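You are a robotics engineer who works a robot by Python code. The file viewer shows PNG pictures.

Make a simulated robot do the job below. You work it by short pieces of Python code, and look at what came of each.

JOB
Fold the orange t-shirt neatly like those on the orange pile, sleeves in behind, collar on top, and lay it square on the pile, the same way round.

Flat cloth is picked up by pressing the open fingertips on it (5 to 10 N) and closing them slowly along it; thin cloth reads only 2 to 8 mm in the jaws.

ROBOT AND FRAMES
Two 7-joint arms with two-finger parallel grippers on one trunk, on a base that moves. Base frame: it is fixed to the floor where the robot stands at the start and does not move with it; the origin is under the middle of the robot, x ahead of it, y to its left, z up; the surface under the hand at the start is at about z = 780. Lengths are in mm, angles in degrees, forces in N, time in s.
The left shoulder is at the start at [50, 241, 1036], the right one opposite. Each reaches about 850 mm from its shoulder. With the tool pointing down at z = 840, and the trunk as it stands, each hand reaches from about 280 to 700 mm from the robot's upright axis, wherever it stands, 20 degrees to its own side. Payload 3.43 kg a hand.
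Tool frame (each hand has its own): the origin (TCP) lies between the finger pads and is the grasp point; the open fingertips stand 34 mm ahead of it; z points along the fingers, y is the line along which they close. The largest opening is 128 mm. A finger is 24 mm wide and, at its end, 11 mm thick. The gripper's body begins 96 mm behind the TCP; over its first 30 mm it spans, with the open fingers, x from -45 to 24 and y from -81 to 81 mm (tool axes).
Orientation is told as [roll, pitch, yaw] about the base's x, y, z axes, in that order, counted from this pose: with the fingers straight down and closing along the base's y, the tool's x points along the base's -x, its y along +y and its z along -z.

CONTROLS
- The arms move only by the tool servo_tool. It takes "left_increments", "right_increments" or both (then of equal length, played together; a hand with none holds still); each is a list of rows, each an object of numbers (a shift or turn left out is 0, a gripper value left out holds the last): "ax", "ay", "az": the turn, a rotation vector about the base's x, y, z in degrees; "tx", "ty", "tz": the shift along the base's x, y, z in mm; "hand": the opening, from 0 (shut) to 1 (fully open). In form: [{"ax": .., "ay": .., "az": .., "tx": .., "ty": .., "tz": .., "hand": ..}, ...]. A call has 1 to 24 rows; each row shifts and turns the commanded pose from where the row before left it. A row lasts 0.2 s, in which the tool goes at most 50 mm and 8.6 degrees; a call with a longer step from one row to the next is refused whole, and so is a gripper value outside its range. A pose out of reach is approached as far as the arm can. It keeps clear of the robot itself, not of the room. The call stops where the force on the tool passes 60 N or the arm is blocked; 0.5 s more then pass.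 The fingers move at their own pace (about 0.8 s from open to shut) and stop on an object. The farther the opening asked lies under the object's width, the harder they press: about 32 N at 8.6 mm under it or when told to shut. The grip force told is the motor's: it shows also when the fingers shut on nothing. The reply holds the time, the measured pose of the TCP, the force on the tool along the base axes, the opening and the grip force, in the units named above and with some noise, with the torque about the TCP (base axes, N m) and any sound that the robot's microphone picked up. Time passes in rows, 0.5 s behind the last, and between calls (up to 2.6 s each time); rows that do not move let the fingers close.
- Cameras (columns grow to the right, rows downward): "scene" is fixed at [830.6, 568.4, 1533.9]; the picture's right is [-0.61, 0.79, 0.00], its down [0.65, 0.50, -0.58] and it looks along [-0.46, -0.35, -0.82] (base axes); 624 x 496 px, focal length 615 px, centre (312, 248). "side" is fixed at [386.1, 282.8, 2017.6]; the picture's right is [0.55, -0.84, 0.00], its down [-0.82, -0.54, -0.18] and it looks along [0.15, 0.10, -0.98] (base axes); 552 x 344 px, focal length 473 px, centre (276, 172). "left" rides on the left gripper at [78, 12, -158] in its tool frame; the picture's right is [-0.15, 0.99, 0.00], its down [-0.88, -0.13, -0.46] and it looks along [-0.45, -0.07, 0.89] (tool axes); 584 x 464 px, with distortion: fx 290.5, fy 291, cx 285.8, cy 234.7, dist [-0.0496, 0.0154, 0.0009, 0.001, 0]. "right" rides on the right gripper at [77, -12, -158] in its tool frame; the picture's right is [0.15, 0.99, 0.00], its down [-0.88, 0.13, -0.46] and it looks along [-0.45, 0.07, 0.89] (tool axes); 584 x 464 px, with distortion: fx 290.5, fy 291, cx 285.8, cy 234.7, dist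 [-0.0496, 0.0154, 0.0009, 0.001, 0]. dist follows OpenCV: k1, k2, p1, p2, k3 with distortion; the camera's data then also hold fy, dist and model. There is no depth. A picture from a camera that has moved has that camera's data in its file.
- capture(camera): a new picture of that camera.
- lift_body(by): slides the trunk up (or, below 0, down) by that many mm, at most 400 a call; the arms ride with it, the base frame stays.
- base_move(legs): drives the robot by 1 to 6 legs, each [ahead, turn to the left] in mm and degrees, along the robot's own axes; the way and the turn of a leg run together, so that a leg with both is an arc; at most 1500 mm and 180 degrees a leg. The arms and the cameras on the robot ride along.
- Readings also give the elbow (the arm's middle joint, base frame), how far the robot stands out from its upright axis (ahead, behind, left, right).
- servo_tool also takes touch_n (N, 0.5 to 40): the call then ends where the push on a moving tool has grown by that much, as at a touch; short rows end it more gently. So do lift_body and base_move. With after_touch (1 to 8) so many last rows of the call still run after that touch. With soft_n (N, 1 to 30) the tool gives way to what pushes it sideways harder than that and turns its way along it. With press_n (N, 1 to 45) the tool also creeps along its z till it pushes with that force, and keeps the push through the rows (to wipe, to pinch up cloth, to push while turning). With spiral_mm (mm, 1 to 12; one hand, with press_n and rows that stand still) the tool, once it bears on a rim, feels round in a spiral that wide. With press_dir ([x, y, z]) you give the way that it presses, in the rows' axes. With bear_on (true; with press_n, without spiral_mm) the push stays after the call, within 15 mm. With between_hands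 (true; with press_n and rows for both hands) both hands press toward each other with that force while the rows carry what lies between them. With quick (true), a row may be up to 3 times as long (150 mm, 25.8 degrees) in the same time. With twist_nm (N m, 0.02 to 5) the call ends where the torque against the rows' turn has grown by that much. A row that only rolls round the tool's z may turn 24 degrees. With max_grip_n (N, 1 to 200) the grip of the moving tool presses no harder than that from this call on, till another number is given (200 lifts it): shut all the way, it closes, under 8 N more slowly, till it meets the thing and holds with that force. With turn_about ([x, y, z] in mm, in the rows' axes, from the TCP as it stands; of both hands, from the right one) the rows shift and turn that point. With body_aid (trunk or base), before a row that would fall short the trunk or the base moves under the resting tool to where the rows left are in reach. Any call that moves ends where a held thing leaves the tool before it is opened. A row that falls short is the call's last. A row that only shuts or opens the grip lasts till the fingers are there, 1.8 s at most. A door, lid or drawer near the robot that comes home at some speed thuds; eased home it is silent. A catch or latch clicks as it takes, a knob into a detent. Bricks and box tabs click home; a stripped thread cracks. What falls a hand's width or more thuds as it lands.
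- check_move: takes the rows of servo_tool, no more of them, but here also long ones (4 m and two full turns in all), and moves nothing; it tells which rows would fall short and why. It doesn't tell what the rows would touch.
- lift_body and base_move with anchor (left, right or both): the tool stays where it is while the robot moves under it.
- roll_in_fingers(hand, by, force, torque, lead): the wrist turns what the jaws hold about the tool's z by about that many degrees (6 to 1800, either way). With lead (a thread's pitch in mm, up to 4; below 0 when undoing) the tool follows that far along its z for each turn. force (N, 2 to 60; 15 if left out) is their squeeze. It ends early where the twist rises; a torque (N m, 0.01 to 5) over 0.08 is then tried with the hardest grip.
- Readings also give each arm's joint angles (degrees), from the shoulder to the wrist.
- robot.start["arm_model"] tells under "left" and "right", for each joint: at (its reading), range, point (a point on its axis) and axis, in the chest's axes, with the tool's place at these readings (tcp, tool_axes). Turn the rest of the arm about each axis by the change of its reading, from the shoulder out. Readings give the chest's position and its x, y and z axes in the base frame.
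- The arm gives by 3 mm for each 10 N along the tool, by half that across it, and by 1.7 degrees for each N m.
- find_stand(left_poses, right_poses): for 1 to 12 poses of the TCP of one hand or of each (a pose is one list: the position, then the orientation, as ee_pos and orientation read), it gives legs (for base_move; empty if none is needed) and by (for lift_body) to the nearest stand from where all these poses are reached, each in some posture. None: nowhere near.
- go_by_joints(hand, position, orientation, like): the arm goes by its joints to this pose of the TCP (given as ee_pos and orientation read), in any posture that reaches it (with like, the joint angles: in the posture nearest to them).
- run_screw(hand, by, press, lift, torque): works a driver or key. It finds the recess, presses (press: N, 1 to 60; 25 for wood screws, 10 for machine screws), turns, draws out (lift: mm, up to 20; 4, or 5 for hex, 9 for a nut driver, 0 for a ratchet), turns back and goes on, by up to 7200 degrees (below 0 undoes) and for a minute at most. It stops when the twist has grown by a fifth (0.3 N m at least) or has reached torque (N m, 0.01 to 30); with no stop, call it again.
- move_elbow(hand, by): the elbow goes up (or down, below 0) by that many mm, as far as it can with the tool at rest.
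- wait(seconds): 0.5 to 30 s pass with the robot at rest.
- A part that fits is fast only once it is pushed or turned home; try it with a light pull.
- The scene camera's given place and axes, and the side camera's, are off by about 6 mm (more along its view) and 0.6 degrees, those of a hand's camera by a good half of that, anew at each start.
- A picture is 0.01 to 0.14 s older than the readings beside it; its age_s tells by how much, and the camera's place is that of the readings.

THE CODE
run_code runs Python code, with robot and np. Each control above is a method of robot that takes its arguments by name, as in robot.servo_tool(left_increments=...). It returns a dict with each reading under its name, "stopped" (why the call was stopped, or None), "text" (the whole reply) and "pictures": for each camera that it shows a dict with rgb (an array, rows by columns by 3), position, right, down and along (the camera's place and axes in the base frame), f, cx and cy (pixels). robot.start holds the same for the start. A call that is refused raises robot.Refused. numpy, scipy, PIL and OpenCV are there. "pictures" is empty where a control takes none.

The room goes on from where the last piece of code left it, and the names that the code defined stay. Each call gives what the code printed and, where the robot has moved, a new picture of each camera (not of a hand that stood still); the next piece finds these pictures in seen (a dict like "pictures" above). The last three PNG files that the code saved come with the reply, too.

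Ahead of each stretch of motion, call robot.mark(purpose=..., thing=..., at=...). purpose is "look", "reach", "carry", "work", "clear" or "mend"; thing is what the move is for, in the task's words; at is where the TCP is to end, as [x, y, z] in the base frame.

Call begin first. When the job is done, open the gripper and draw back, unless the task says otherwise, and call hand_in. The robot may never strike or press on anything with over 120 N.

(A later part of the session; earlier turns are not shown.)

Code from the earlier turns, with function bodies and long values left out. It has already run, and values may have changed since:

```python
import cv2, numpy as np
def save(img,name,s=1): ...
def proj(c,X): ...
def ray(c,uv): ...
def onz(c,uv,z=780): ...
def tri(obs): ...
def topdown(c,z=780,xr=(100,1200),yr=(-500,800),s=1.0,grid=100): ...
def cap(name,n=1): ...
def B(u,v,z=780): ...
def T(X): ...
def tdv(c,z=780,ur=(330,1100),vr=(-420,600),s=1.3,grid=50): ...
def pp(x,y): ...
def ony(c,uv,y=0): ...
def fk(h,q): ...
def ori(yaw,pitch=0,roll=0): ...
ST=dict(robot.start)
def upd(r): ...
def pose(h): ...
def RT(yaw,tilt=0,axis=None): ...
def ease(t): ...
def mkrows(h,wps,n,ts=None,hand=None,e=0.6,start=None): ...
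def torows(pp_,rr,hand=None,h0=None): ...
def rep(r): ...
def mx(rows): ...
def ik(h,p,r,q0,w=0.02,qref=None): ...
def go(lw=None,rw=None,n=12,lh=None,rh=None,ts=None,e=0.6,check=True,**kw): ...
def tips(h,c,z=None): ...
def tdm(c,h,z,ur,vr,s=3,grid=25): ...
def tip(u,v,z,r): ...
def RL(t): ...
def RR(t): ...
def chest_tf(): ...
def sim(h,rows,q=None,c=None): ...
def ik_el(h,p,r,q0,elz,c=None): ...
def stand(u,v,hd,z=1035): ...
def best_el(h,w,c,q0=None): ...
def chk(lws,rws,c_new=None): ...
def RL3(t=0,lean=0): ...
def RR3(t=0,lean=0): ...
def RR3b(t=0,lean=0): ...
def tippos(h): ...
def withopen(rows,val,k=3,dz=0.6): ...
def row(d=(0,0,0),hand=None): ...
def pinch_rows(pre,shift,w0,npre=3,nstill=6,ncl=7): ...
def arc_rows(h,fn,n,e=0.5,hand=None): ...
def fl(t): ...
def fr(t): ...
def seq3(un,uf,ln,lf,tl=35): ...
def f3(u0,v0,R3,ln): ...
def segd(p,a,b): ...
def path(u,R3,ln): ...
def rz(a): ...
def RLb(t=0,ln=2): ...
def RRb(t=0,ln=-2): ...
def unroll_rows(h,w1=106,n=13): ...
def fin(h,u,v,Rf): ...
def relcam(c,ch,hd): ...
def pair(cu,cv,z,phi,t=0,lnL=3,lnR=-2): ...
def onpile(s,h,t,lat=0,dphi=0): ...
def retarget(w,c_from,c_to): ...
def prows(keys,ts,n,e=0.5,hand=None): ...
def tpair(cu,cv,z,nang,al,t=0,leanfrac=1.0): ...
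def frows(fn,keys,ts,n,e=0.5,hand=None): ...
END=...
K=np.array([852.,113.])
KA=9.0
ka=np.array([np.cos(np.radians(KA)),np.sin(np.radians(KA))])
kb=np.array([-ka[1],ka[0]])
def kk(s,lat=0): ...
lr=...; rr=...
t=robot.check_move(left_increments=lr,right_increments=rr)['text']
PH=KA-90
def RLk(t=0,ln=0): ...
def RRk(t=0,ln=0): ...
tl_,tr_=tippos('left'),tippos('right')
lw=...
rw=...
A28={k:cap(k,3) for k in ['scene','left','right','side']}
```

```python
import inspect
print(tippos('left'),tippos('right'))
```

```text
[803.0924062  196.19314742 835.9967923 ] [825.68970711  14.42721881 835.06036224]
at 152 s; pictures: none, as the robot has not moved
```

```python
cs=cap('scene',3); cd=cap('side',3); cl=cap('left',2); cr=cap('right',2)
print(type(cs), cs.keys())
a=tdv(cs,z=795,ur=(380,1000),vr=(-280,350),s=1.4); b=tdv(cd,z=795,ur=(380,1000),vr=(-280,350),s=1.4)
print(type(a))
a=np.array(a); b=np.array(b)
save(np.hstack([a,b]),'td.png')
save(np.hstack([cl['rgb'],cr['rgb']]),'hands.png',1.5)
save(cs['rgb'],'sc.png',2)
```

```text
<class 'dict'> dict_keys(['position', 'right', 'down', 'along', 'f', 'cx', 'cy', 'age_s', 'rgb'])
<class 'numpy.ndarray'>
at 152 s; pictures: td.png, hands.png, sc.png
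```

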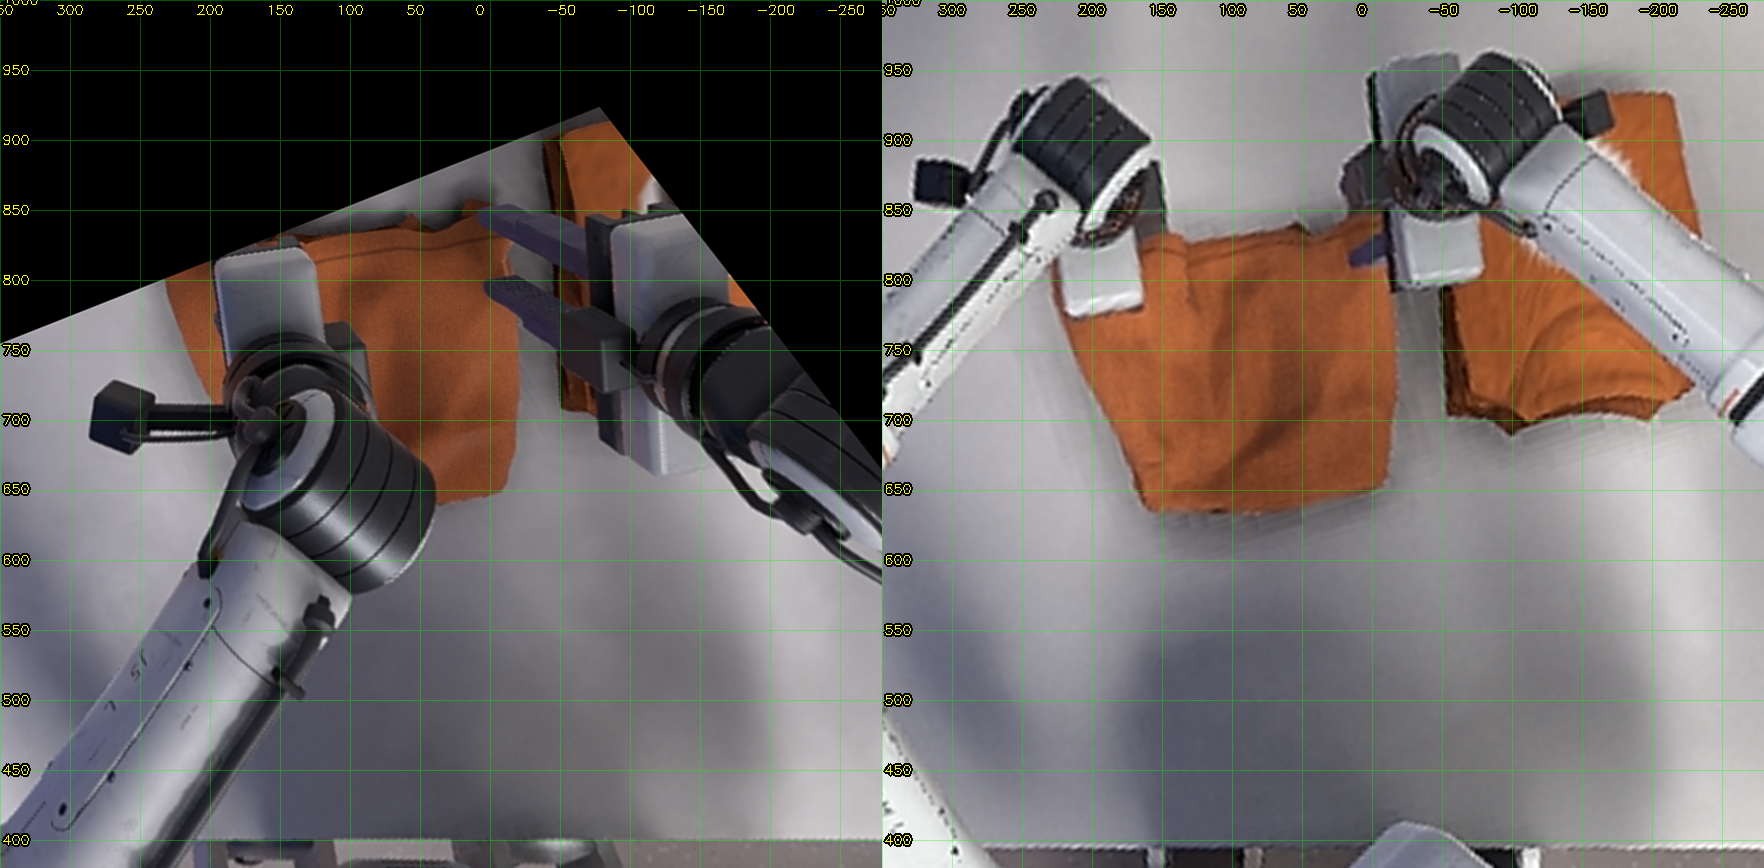

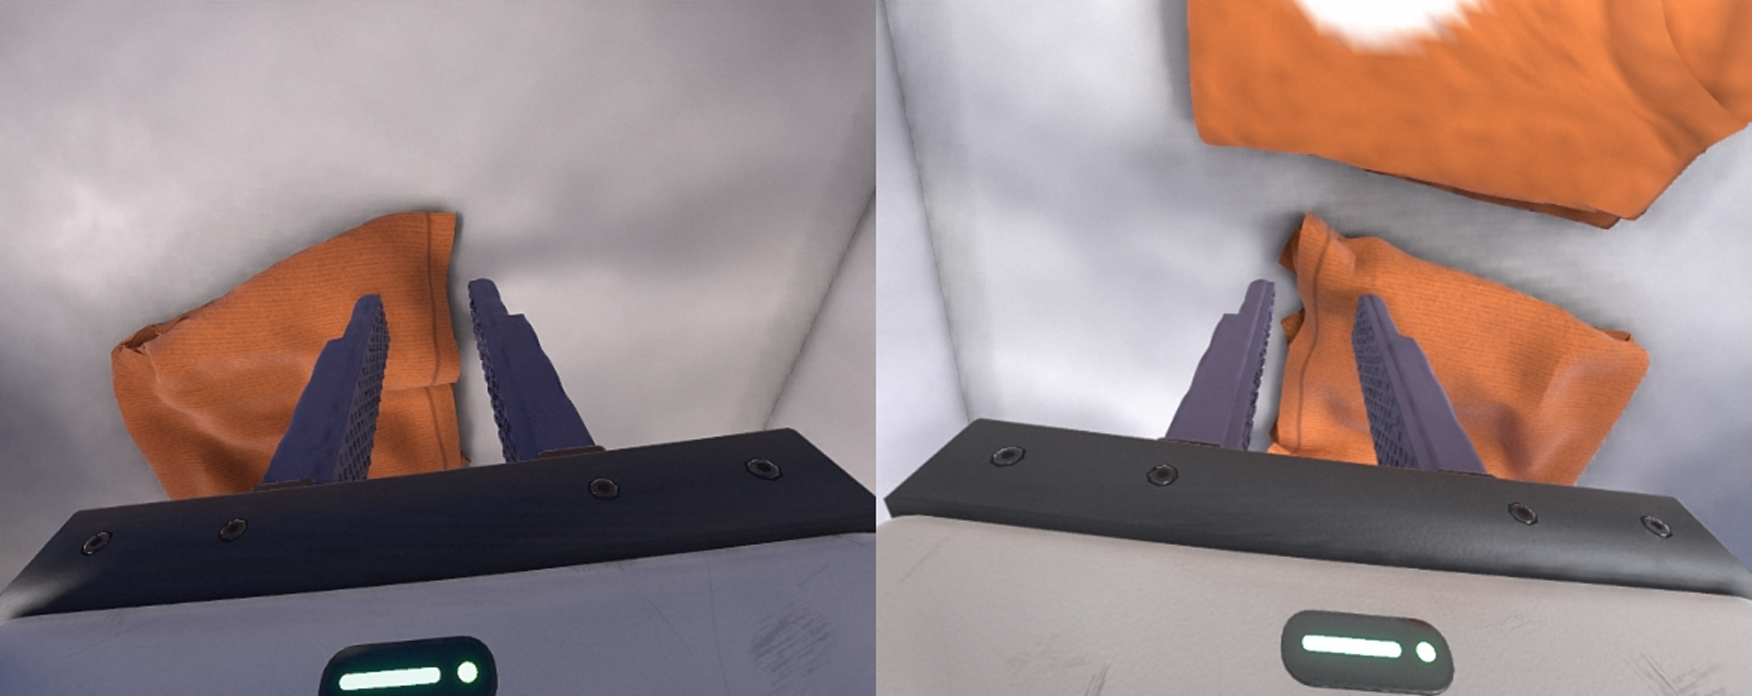

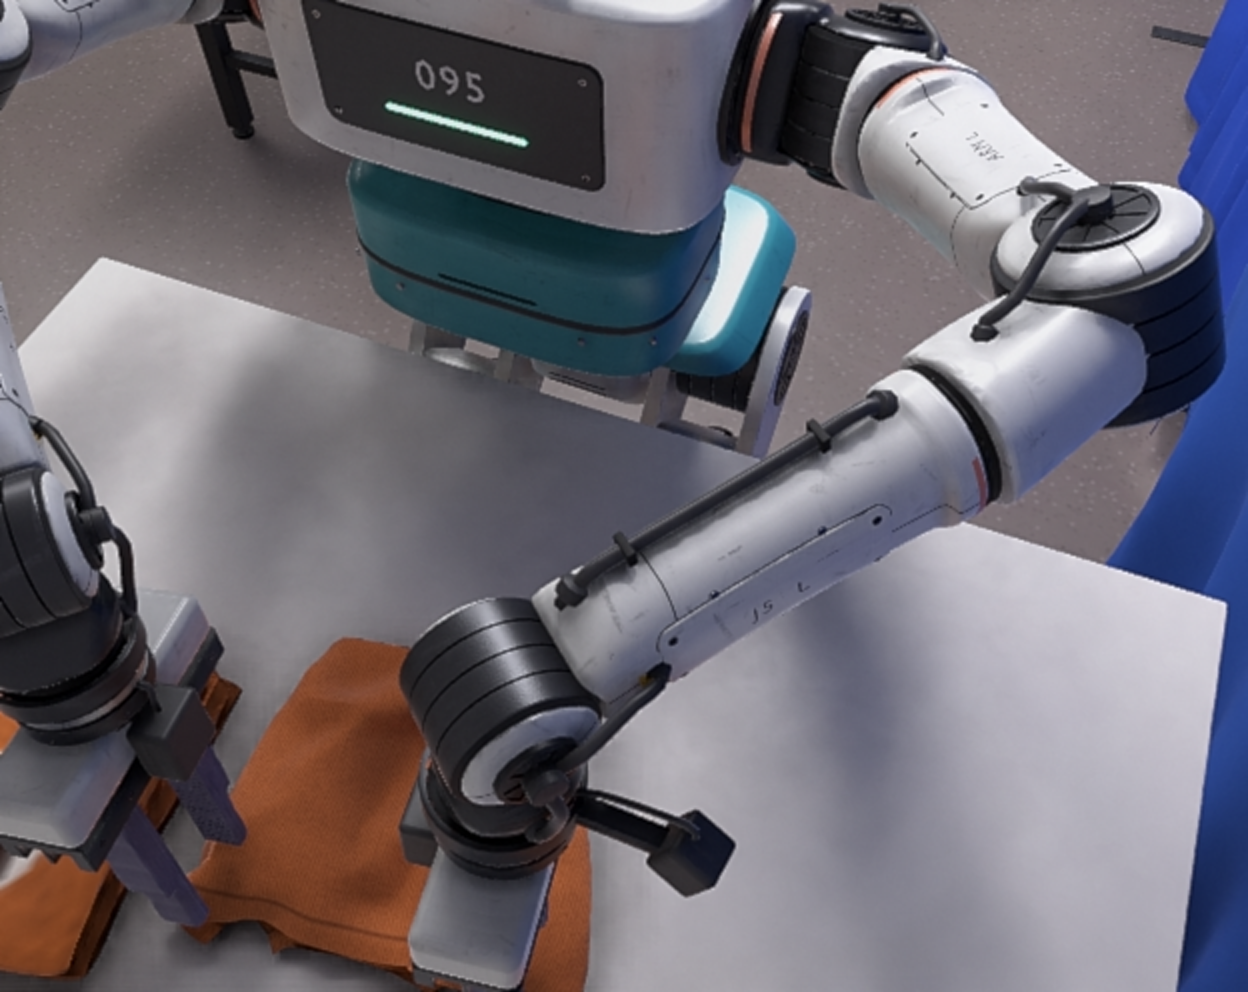

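```python
a=np.array(tdm(cl,['left'],798,(700,900),(100,280),4,25)); b=np.array(tdm(cr,['right'],803,(700,900),(-60,120),4,25))
save(np.hstack([a,b]),'tdm.png')
print(pose('left'),pose('right'))
r=robot.check_move(left_increments=[row()],right_increments=[row()])
print(r['text'])
print(ST.keys() if isinstance(ST,dict) else ST)
```

```text
(array([715. , 408.2, 869.8]), Rotation.from_matrix(array([[ 0.41924511,  0.90161449, -0.10641827],
                            [-0.90732955,  0.42016119, -0.01475361],
                            [ 0.03141076,  0.10274181,  0.99421199]]))) (array([787. , 234.8, 868.5]), Rotation.from_matrix(array([[-0.42037958, -0.90261372, -0.09257149],
                            [ 0.90150691, -0.40393554, -0.15531057],
                            [ 0.10279254, -0.14874323,  0.98351876]])))
every row is in reach
dict_keys(['stopped', 'text', 'clock', 'left_ee_pos', 'left_orientation', 'left_wrist_force', 'left_torque', 'left_grip_width', 'left_grasp_force', 'left_joint angles', 'left_elbow', 'right_ee_pos', 'right_orientation', 'right_wrist_force', 'right_torque', 'right_grip_width', 'right_grasp_force', 'right_joint angles', 'right_elbow', 'trunk travel left (down, up)', 'robot x, y, heading', 'stands out', 'chest position', 'chest axes', 'pictures', 'arm_model', "left joints allow a turn about the tool's z of", "right joints allow a turn about the tool's z of", 'left_mean force', 'right_mean force'])
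at 152 s; pictures: scene, side, tdm.png
```

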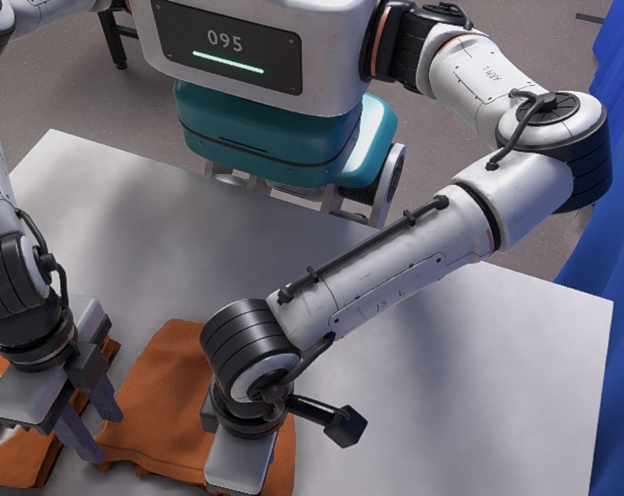

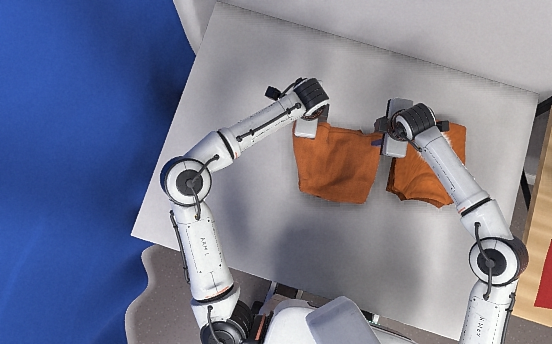

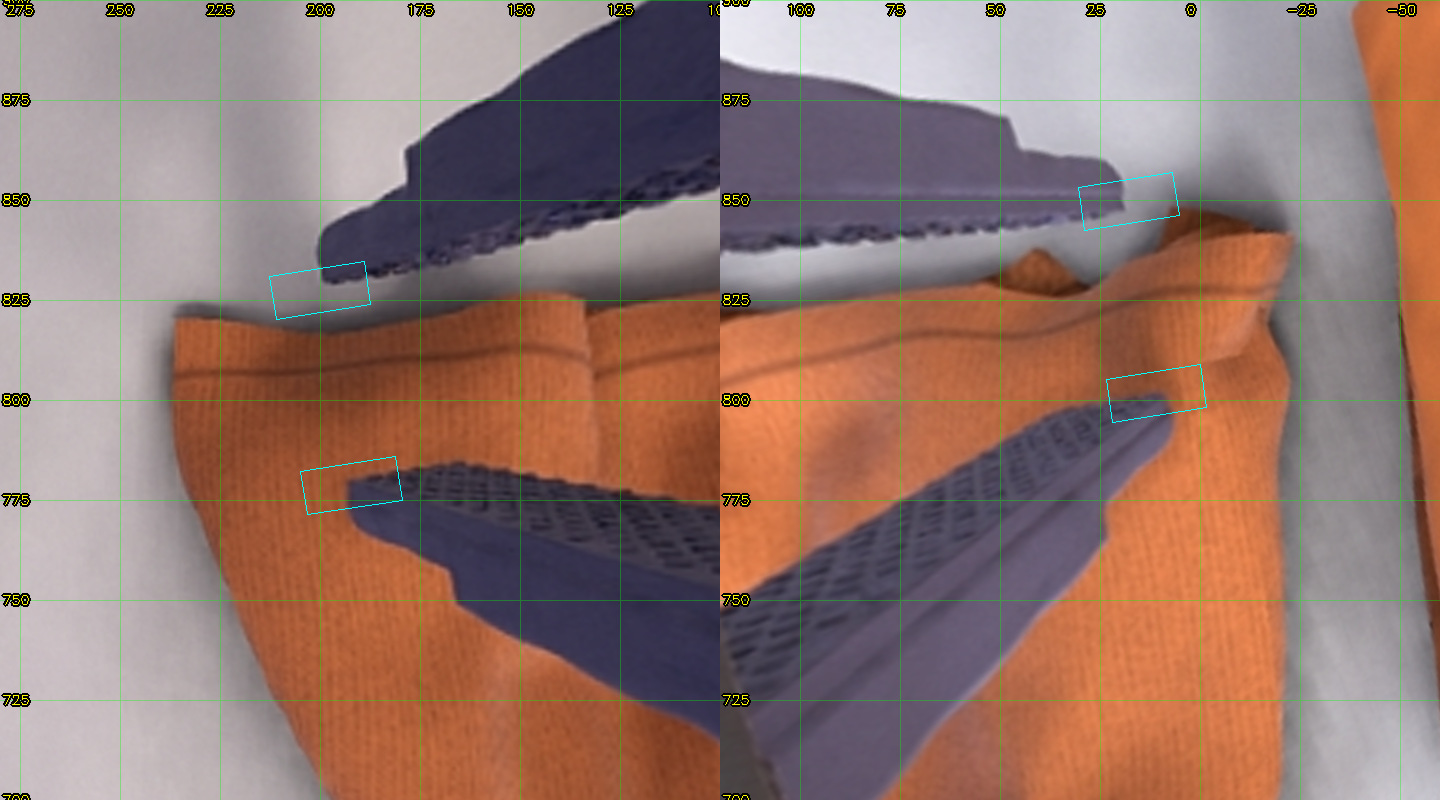

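```python
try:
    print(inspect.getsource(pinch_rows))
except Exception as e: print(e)
for r_ in pinch_rows((0,0,-6),(-10,0,0),30): print({k:round(float(v),2) for k,v in r_.items()})
import dis
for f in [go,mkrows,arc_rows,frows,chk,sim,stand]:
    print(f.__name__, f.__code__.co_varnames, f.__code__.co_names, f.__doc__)
print(ST['left_joint angles'],ST['right_joint angles'],ST['left_grip_width'],ST['right_grip_width'],ST['chest position'],ST['robot x, y, heading'],T(ST['left_elbow']),T(ST['right_elbow']))
```

```text
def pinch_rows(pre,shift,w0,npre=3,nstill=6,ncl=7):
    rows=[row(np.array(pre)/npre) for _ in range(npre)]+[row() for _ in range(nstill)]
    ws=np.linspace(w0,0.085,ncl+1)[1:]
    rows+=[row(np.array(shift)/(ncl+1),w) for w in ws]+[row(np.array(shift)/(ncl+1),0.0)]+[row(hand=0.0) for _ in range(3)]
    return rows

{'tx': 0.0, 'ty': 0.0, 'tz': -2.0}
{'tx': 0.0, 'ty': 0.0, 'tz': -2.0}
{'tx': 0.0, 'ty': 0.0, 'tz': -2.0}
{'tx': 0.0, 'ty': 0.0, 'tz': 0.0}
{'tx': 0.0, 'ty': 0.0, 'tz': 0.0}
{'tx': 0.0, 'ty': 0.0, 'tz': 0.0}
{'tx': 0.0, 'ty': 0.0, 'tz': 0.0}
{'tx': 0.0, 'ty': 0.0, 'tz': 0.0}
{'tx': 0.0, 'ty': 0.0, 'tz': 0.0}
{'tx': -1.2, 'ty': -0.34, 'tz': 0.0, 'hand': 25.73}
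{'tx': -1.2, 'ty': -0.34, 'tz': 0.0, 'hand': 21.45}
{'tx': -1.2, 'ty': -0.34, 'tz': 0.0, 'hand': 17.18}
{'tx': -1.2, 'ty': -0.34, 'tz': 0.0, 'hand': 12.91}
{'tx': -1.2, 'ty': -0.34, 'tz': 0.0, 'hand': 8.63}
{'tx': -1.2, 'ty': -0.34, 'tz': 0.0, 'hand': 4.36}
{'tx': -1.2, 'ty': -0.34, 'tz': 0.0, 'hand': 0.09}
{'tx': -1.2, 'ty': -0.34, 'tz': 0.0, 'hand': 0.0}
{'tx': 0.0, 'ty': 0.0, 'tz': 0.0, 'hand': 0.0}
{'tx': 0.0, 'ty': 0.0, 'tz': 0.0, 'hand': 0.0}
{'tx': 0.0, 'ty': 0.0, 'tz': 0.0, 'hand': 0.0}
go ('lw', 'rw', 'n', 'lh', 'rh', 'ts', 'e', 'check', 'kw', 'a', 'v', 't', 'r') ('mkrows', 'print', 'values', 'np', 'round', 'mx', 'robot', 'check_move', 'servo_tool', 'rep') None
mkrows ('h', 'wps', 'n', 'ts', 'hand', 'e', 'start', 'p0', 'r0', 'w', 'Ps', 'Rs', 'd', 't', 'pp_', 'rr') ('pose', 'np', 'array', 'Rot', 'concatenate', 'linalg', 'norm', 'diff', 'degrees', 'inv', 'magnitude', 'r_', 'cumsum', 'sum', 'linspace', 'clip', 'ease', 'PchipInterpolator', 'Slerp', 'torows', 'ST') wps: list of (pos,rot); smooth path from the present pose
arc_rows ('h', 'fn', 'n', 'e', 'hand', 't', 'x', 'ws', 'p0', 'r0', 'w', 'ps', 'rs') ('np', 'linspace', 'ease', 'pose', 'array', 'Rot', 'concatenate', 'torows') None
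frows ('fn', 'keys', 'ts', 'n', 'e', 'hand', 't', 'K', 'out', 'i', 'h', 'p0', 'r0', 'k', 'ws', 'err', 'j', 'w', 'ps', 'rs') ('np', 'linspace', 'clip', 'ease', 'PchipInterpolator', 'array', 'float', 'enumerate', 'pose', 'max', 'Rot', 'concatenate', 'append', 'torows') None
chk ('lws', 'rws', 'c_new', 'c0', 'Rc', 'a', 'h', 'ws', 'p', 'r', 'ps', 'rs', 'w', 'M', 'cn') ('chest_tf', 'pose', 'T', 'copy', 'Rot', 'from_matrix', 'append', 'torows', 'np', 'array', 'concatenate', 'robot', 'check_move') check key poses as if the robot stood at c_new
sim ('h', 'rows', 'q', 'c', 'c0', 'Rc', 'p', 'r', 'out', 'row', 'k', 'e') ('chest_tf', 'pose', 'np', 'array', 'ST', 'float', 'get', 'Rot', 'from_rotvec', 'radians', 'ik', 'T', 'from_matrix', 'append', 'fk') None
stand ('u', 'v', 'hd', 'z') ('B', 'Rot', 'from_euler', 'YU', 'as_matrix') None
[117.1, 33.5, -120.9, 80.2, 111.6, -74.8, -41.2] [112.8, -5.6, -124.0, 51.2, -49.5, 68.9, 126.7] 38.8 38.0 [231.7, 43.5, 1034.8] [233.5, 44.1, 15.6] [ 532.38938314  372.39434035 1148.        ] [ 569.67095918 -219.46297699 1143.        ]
at 152 s; pictures: none, as the robot has not moved
```

```python
robot.mark(purpose='mend',thing='orange t-shirt: take the hem corners to open the hem fold',at=list(map(float,tip(797,221,785,RLk(-4,2))[0])))
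r=go([tip(799,216,815,RLk(-2,2)),tip(797,221,794,RLk(-4,2))],[tip(830,7,819,RRk(5,-6)),tip(830,6,798,RRk(4,-6))],n=6,lh=30/128,rh=44/128,ts=[0.55,1])
cl=cap('left',2); cr=cap('right',2)
a=np.array(tdm(cl,['left'],790,(700,900),(100,280),4,25)); b=np.array(tdm(cr,['right'],800,(700,900),(-60,120),4,25))
save(np.hstack([a,b]),'tdm.png')
save(np.hstack([cl['rgb'][100:340,150:430],cr['rgb'][100:340,150:430]]),'hands.png',3)
```

```text
[array([10.6,  3. ]), array([8.6, 1.4])]
stopped: None | base [233.5, 44.1, 15.6] chest [231.6, 43.4, 1034.8]
left uvz [799.3 222.6 828.2] ori [-3.7, -2.1, -64.8] F [0.0, 1.2, 0.7] w 29.6 g 0.0 elbow [ 549.  368. 1114.] q [109.0, 32.4, -119.5, 68.5, 116.3, -80.5, -51.2]
right uvz [828.7   1.6 831.9] ori [-4.2, -6.2, 114.9] F [0.3, -0.4, 0.2] w 44.1 g 0.1 elbow [ 579. -208. 1107.] q [105.8, -8.0, -124.2, 41.5, -48.8, 73.0, 120.9]
at 154 s; pictures: scene, right, left, side, tdm.png, hands.png
```

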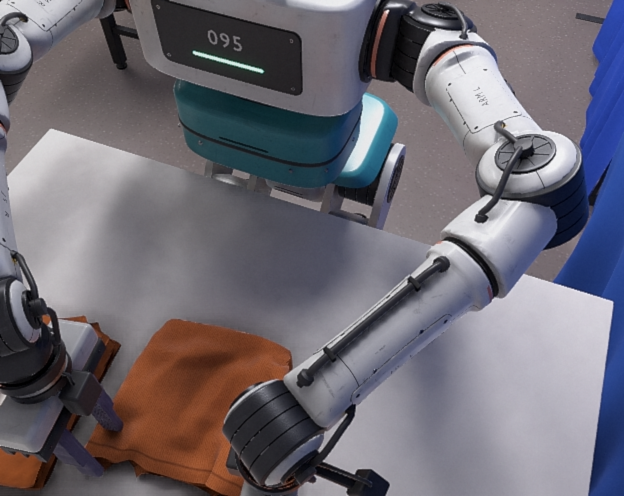

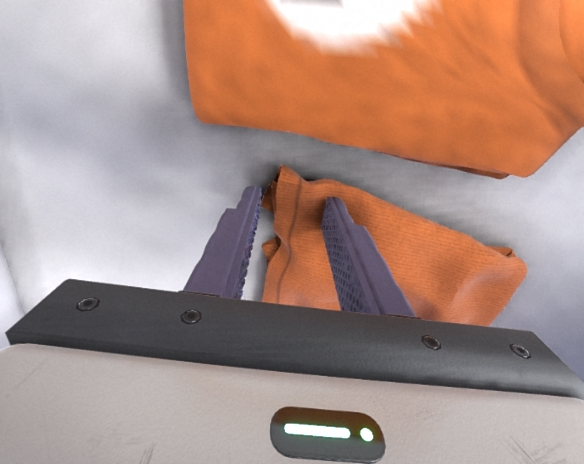

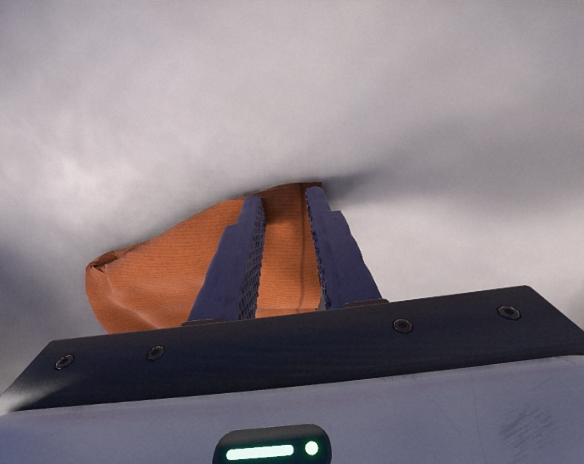

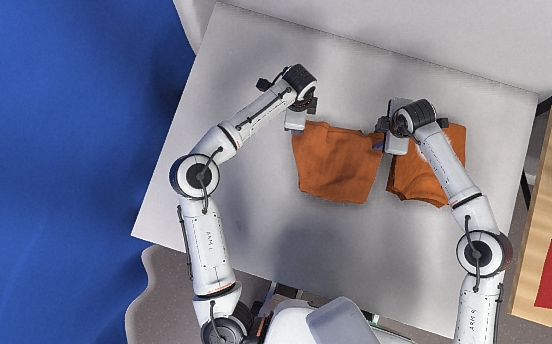

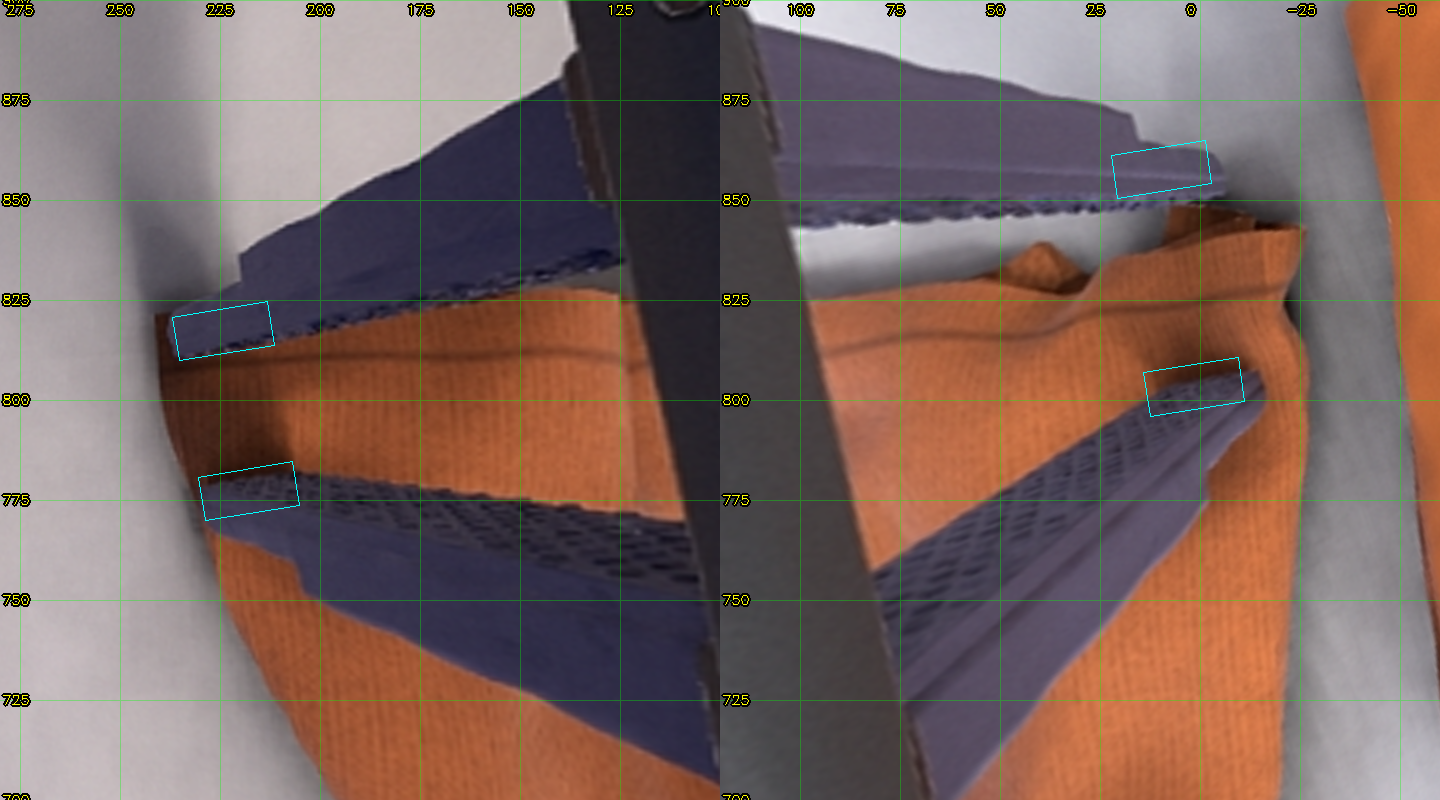

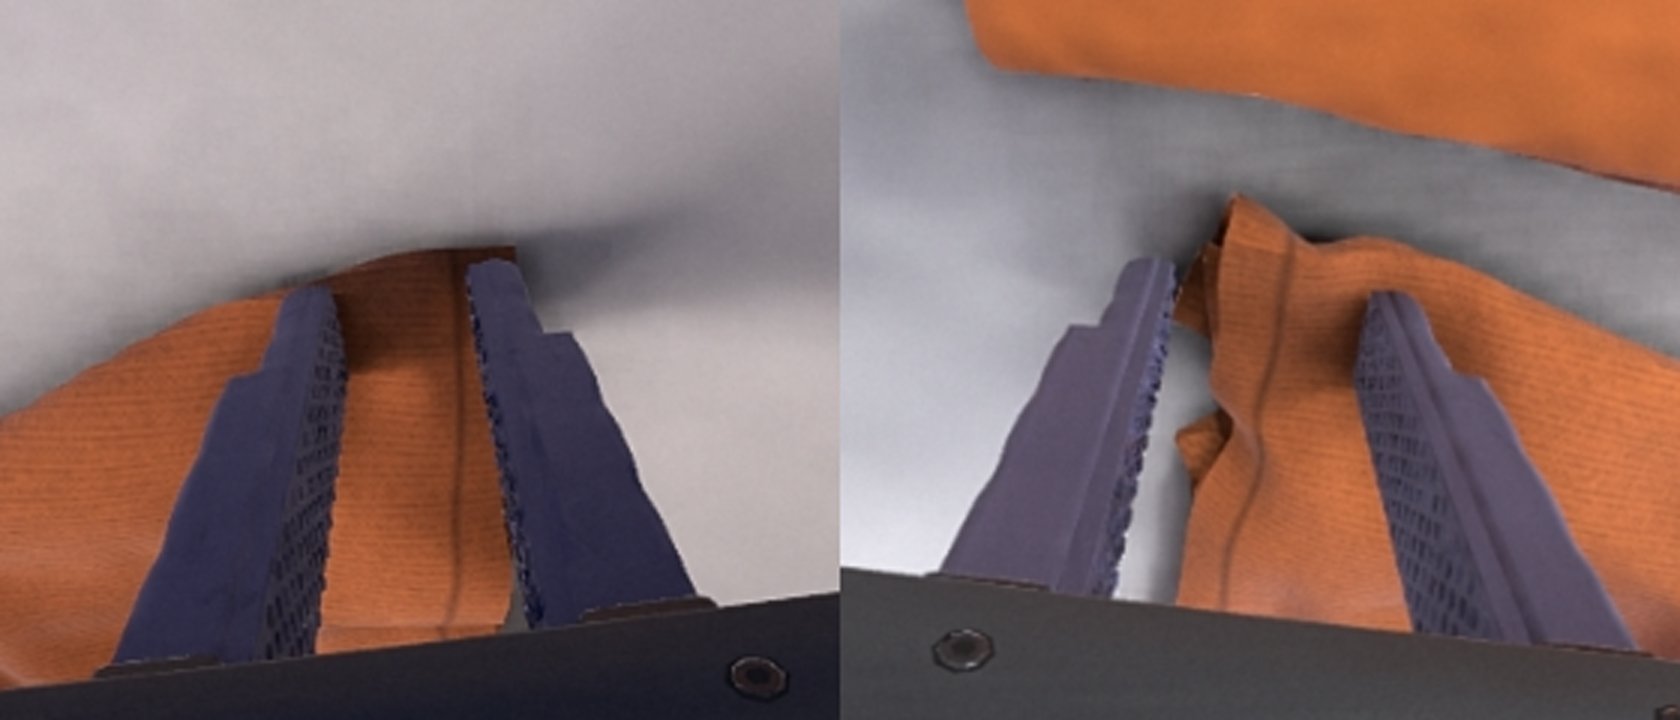

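```python
rows=pinch_rows((0,0,-7),(-13*ka[0],-13*ka[1],0),30/128,npre=2,nstill=6,ncl=6)
r=robot.servo_tool(left_increments=rows,press_n=7); rep(r); print(tippos('left'))
ws=np.linspace(44/128,0.085,7)[1:]
rows=[row((-2*ka[0],-2*ka[1],-0.3),w) for w in ws]+[row((-2*ka[0],-2*ka[1],0),0.0)]+[row(hand=0.0) for _ in range(2)]
r=robot.servo_tool(right_increments=rows); rep(r); print(tippos('right'))
cl=cap('left',2); cr=cap('right',2)
save(np.hstack([cl['rgb'][100:340,150:430],cr['rgb'][100:340,150:430]]),'hands.png',3)
```

```text
stopped: None | base [233.5, 44.1, 15.6] chest [231.4, 43.1, 1034.9]
left uvz [787.5 220.1 817.8] ori [-3.9, -2.0, -64.7] F [1.1, 0.3, 8.2] w 3.0 g 5.7 elbow [ 545.  375. 1110.] q [108.6, 34.0, -119.3, 72.6, 114.8, -79.1, -48.7]
right uvz [828.5   1.4 832. ] ori [-4.3, -6.2, 114.9] F [-0.3, 0.2, -0.6] w 44.1 g 0.0 elbow [ 579. -208. 1107.] q [105.8, -8.0, -124.2, 41.5, -48.8, 73.0, 121.0]
[785.43192022 218.52563107 783.89939844]
stopped: None | base [233.5, 44.1, 15.6] chest [231.3, 43.1, 1034.8]
left uvz [787.5 220.1 817.8] ori [-3.9, -2.0, -64.7] F [0.9, 0.3, 7.8] w 3.0 g 5.4 elbow [ 545.  375. 1110.] q [108.5, 34.0, -119.3, 72.5, 114.8, -79.2, -48.7]
right uvz [ 8.151e+02 -7.000e-01  8.308e+02] ori [-4.3, -6.2, 114.9] F [0.7, 1.7, -0.2] w 3.4 g 10.4 elbow [ 579. -221. 1119.] q [108.0, -5.3, -124.4, 49.1, -49.2, 70.2, 124.3]
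[817.02976678   3.28754794 797.0940129 ]
at 160 s; pictures: scene, right, left, side, hands.png
```

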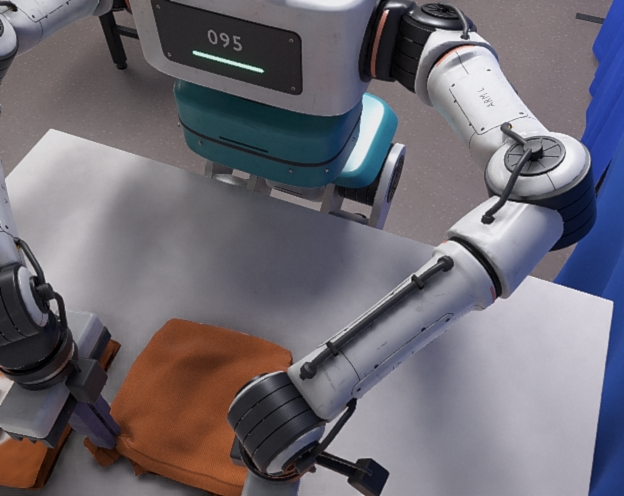

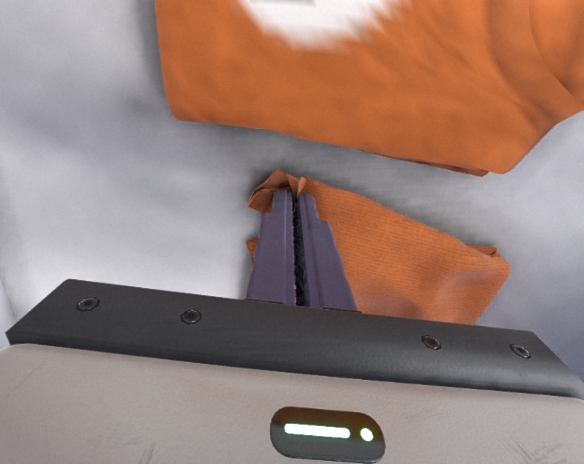

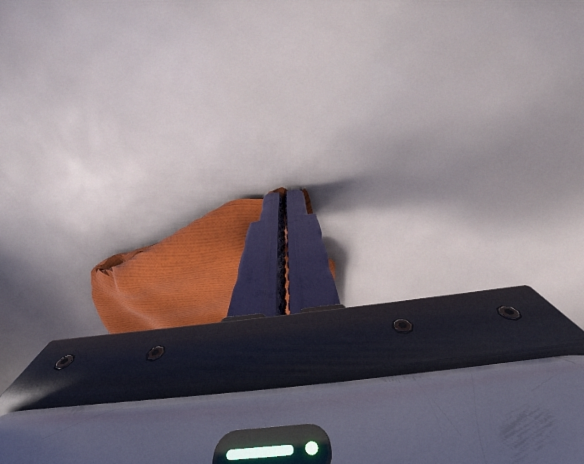

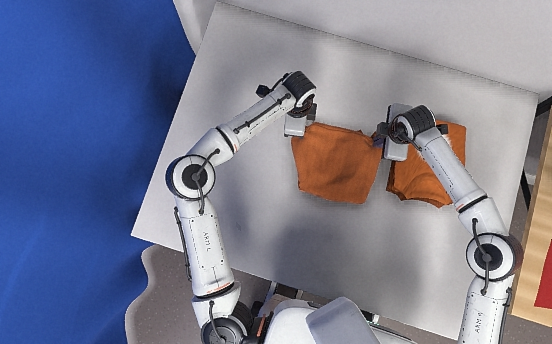

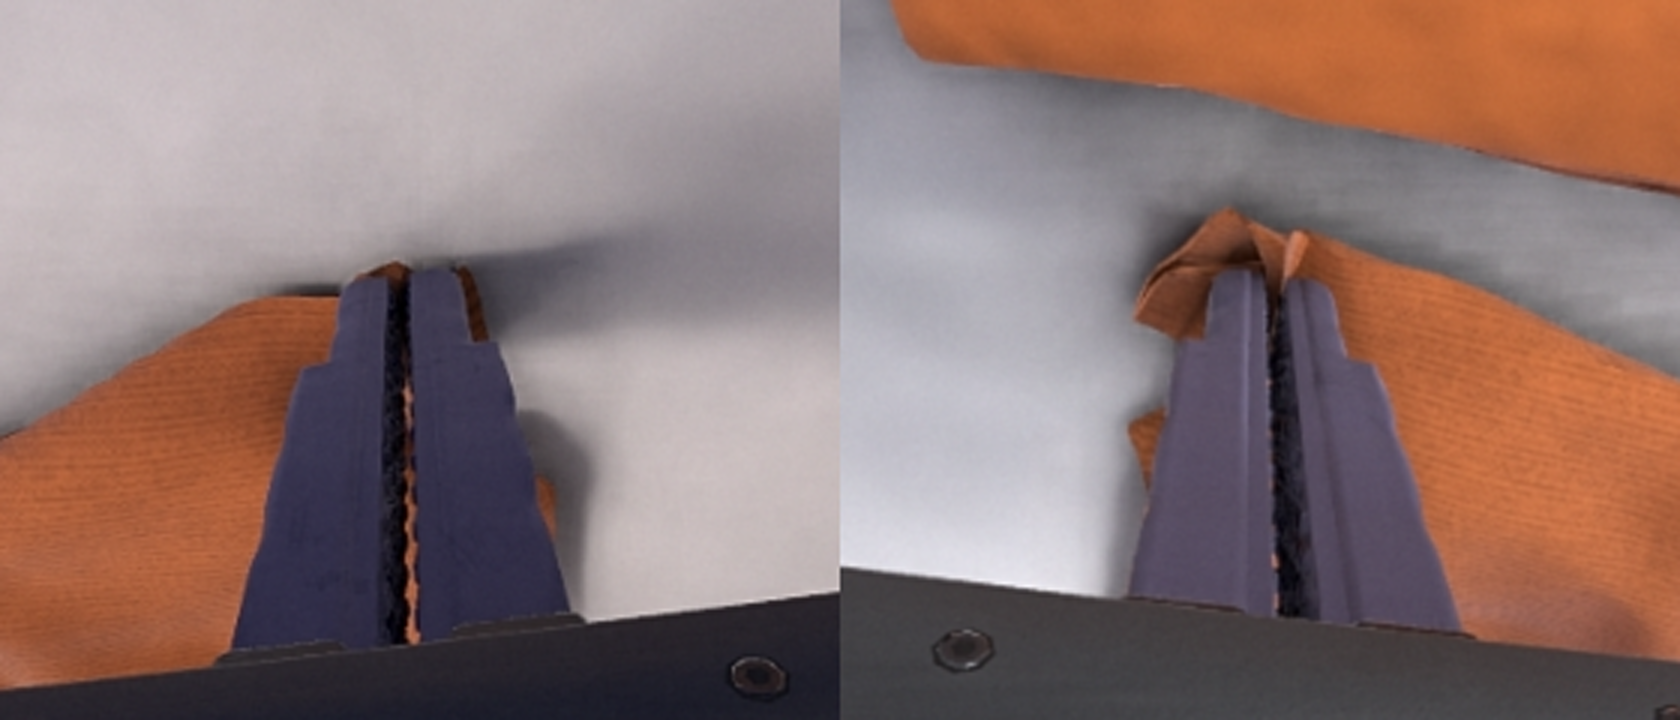

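```python
GL=tippos('left')[:2].copy(); GR=tippos('right')[:2].copy()
def hemp(ds,z,tl,tr,dl=0,dr=0,lnl=2,lnr=-6):
    a=GL+ka*ds+kb*dl; b=GR+ka*ds+kb*dr
    return tip(a[0],a[1],z,RLk(tl,lnl)),tip(b[0],b[1],z,RRk(tr,lnr))
robot.mark(purpose='mend',thing='orange t-shirt: open the hem fold',at=list(map(float,hemp(-350,800,0,0)[0][0])))
w=[hemp(6,803,-2,5),hemp(26,815,2,9),hemp(18,860,2,9)]
r=go([x[0] for x in w],[x[1] for x in w],n=8)
cl=cap('left',2); cr=cap('right',2); cs=cap('scene',2)
save(np.hstack([cl['rgb'],cr['rgb']]),'hands.png',1.5)
save(cs['rgb'][280:,0:380],'sc.png',3)
```

```text
[array([14.6,  2. ]), array([13. ,  1.6])]
stopped: None | base [233.5, 44.1, 15.6] chest [231.8, 43.5, 1035.3]
left uvz [800.6 222.9 890. ] ori [1.9, -2.0, -65.3] F [0.2, -0.7, -1.7] w 3.0 g 4.4 elbow [ 531.  379. 1142.] q [115.8, 34.8, -117.2, 73.6, 113.7, -82.6, -47.9]
right uvz [830.1   2.3 893.1] ori [-8.8, -6.2, 114.9] F [0.3, 0.8, -0.8] w 3.0 g 10.2 elbow [ 568. -221. 1148.] q [113.5, -5.3, -122.4, 47.6, -49.3, 72.4, 124.3]
at 162 s; pictures: scene, right, left, side, hands.png, sc.png
```

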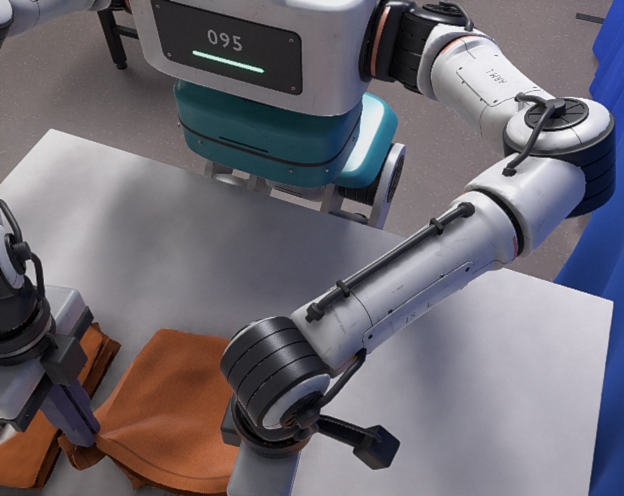

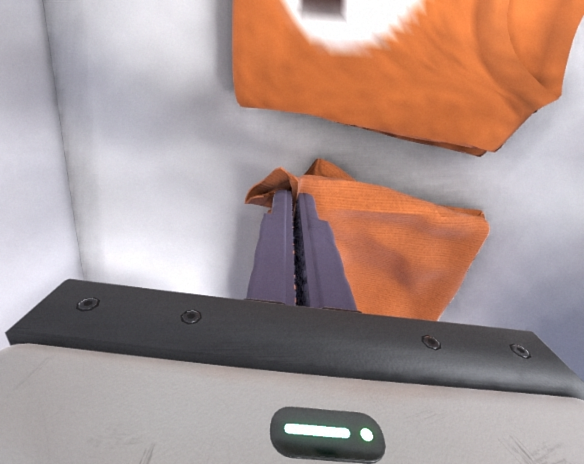

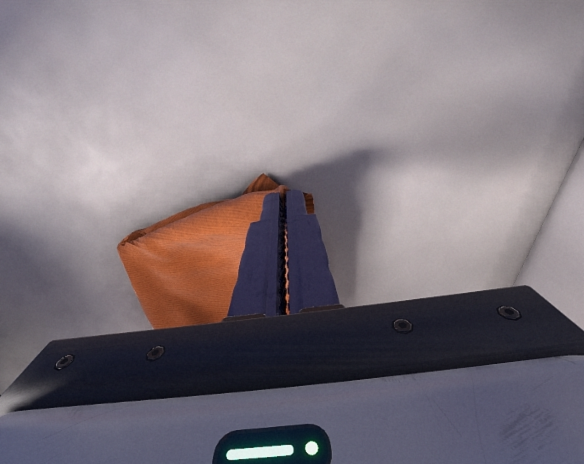

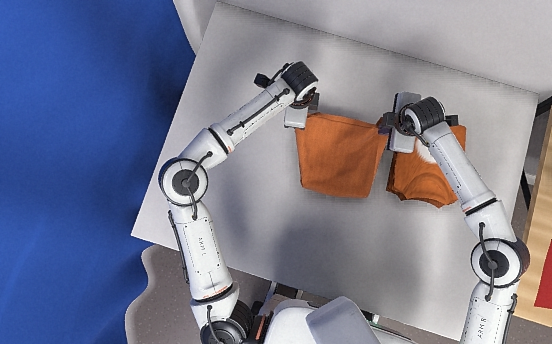

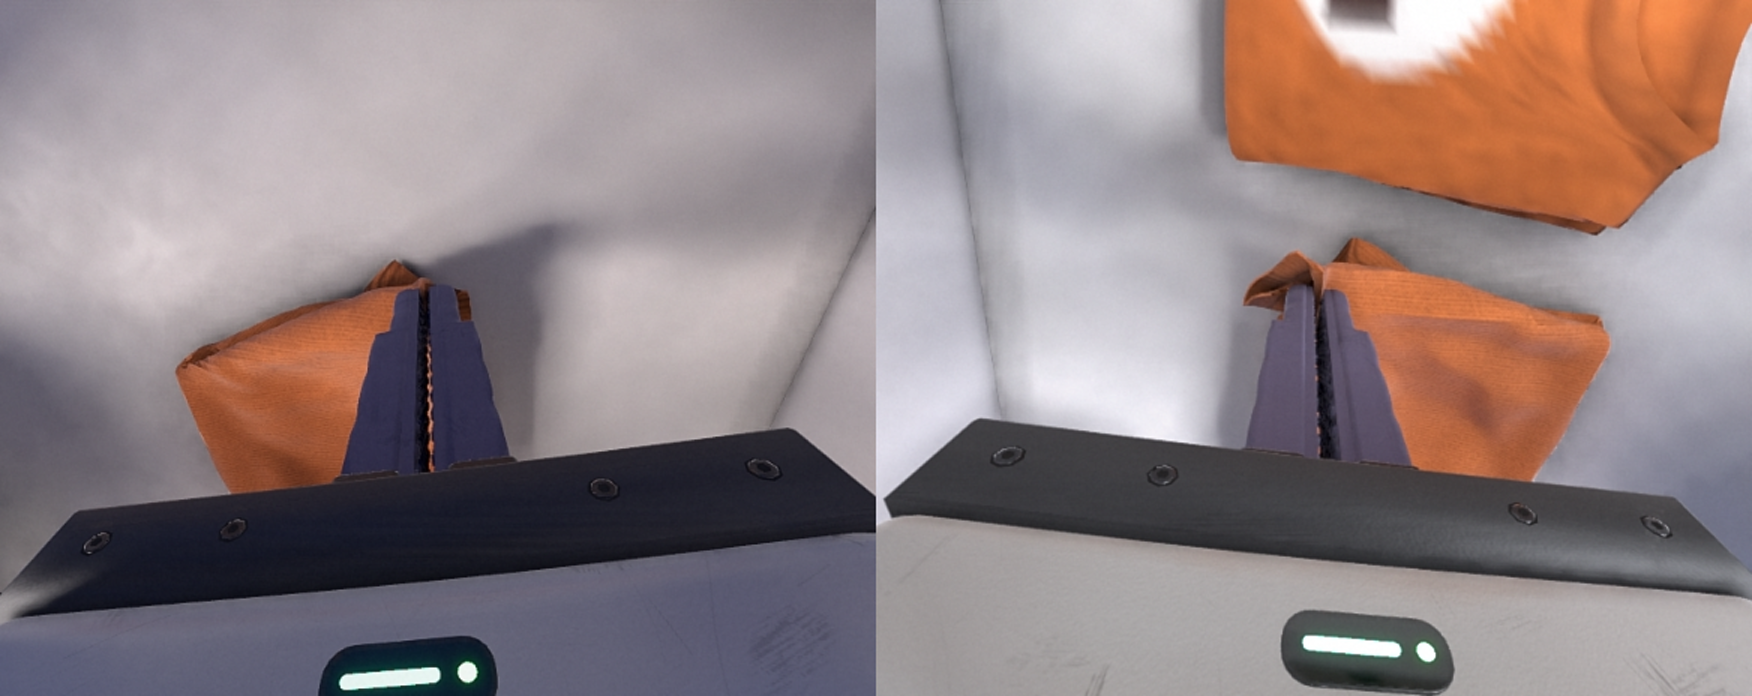

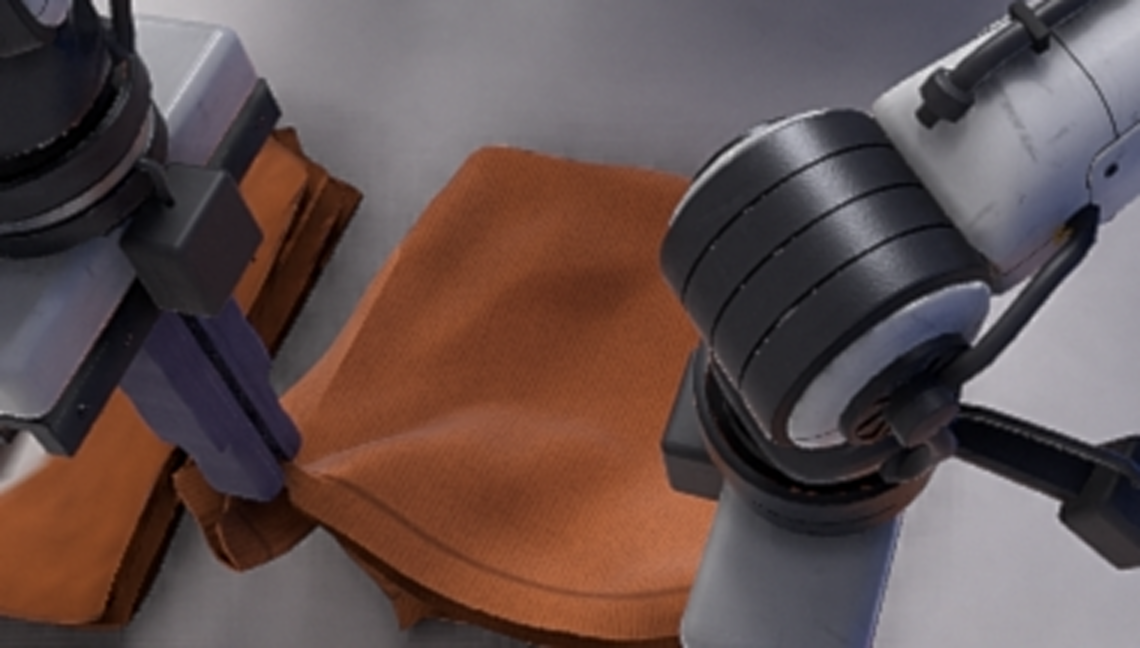

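```python
for bu in (150,120,90,50,10):
    for tl in (0,10,20,35):
        ws=[hemp(-134,945,0,0),hemp(-250,910,tl*0.5,tl*0.5),hemp(-320,850,tl*0.8,tl*0.8),hemp(-352,797,tl,tl,15)]
        t=chk([w[0] for w in ws],[w[1] for w in ws],stand(bu,-21,0))
        print(bu,tl,t[:230].replace('\n',' '))
```

```text
150 0 every row is in reach
150 10 left hand would fall short: row 4 (row 4: joint 4 at its end (1 is at the shoulder); short by 39.0 mm and 1.0 degrees; the last pose is in reach with the trunk moved by -100.0 mm; with body_aid the robot looks for a place from whi
150 20 left hand would fall short: row 3, 4 (row 3: joint 4 at its end (1 is at the shoulder); short by 11.0 mm and 1.0 degrees; the last pose is in reach with the trunk moved by -200.0 mm; with body_aid the robot looks for a place from 
150 35 left hand would fall short: row 3, 4 (row 3: joint 4 at its end (1 is at the shoulder); short by 49.0 mm and 5.0 degrees; no clear posture reaches the last pose from here; it does with the base -100.0 mm ahead and 0.0 to the left 
120 0 every row is in reach
120 10 left hand would fall short: row 4 (row 4: joint 4 at its end (1 is at the shoulder); short by 4.0 mm and 0.0 degrees; the last pose is in reach with the trunk moved by -50.0 mm; with body_aid the robot looks for a place from which
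120 20 left hand would fall short: row 4 (row 4: joint 4 at its end (1 is at the shoulder); short by 50.0 mm and 3.0 degrees; the last pose is in reach with the trunk moved by -150.0 mm; with body_aid the robot looks for a place from whi
120 35 left hand would fall short: row 3, 4 (row 3: joint 4 at its end (1 is at the shoulder); short by 28.0 mm and 3.0 degrees; no clear posture reaches the last pose from here; it does with the base -100.0 mm ahead and 0.0 to the left 
90 0 right hand would fall short: row 1 (row 1: the arm is stretched; short by 10.0 mm and 1.0 degrees; another posture of the arm reaches the last pose; with body_aid the robot looks for a place from which the rows are in reach)
90 10 right hand would fall short: row 1 (row 1: the arm is stretched; short by 10.0 mm and 1.0 degrees; another posture of the arm reaches the last pose; with body_aid the robot looks for a place from which the rows are in reach)
90 20 left hand would fall short: row 4 (row 4: joint 4 at its end (1 is at the shoulder); short by 20.0 mm and 1.0 degrees; the last pose is in reach with the trunk moved by -100.0 mm; with body_aid the robot looks for a place from whi
90 35 left hand would fall short: row 3, 4 (row 3: joint 4 at its end (1 is at the shoulder); short by 7.0 mm and 1.0 degrees; the last pose is in reach with the trunk moved by 150.0 mm; with body_aid the robot looks for a place from wh
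50 0 right hand would fall short: row 1, 2 (row 1: the arm is stretched; short by 51.0 mm and 5.0 degrees; another posture of the arm reaches the last pose; with body_aid the robot looks for a place from which the rows are in reach)
50 10 right hand would fall short: row 1 (row 1: the arm is stretched; short by 51.0 mm and 5.0 degrees; another posture of the arm reaches the last pose; with body_aid the robot looks for a place from which the rows are in reach)
50 20 right hand would fall short: row 1 (row 1: the arm is stretched; short by 51.0 mm and 5.0 degrees; another posture of the arm reaches the last pose; with body_aid the robot looks for a place from which the rows are in reach)
50 35 left hand would fall short: row 4 (row 4: joint 4 at its end (1 is at the shoulder); short by 39.0 mm and 5.0 degrees; the last pose is in reach with the trunk moved by -150.0 mm; with body_aid the robot looks for a place from whi
10 0 left hand would fall short: row 1 (row 1: the arm is stretched; short by 8.0 mm and 0.0 degrees; another posture of the arm reaches the last pose; with body_aid the robot looks for a place from which the rows are in reach) right h
10 10 left hand would fall short: row 1 (row 1: the arm is stretched; short by 8.0 mm and 0.0 degrees; another posture of the arm reaches the last pose; with body_aid the robot looks for a place from which the rows are in reach) right h
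10 20 left hand would fall short: row 1 (row 1: the arm is stretched; short by 8.0 mm and 0.0 degrees; another posture of the arm reaches the last pose; with body_aid the robot looks for a place from which the rows are in reach) right h
10 35 left hand would fall short: row 1 (row 1: the arm is stretched; short by 8.0 mm and 0.0 degrees; another posture of the arm reaches the last pose; with body_aid the robot looks for a place from which the rows are in reach) right h
at 162 s; pictures: scene, side
```

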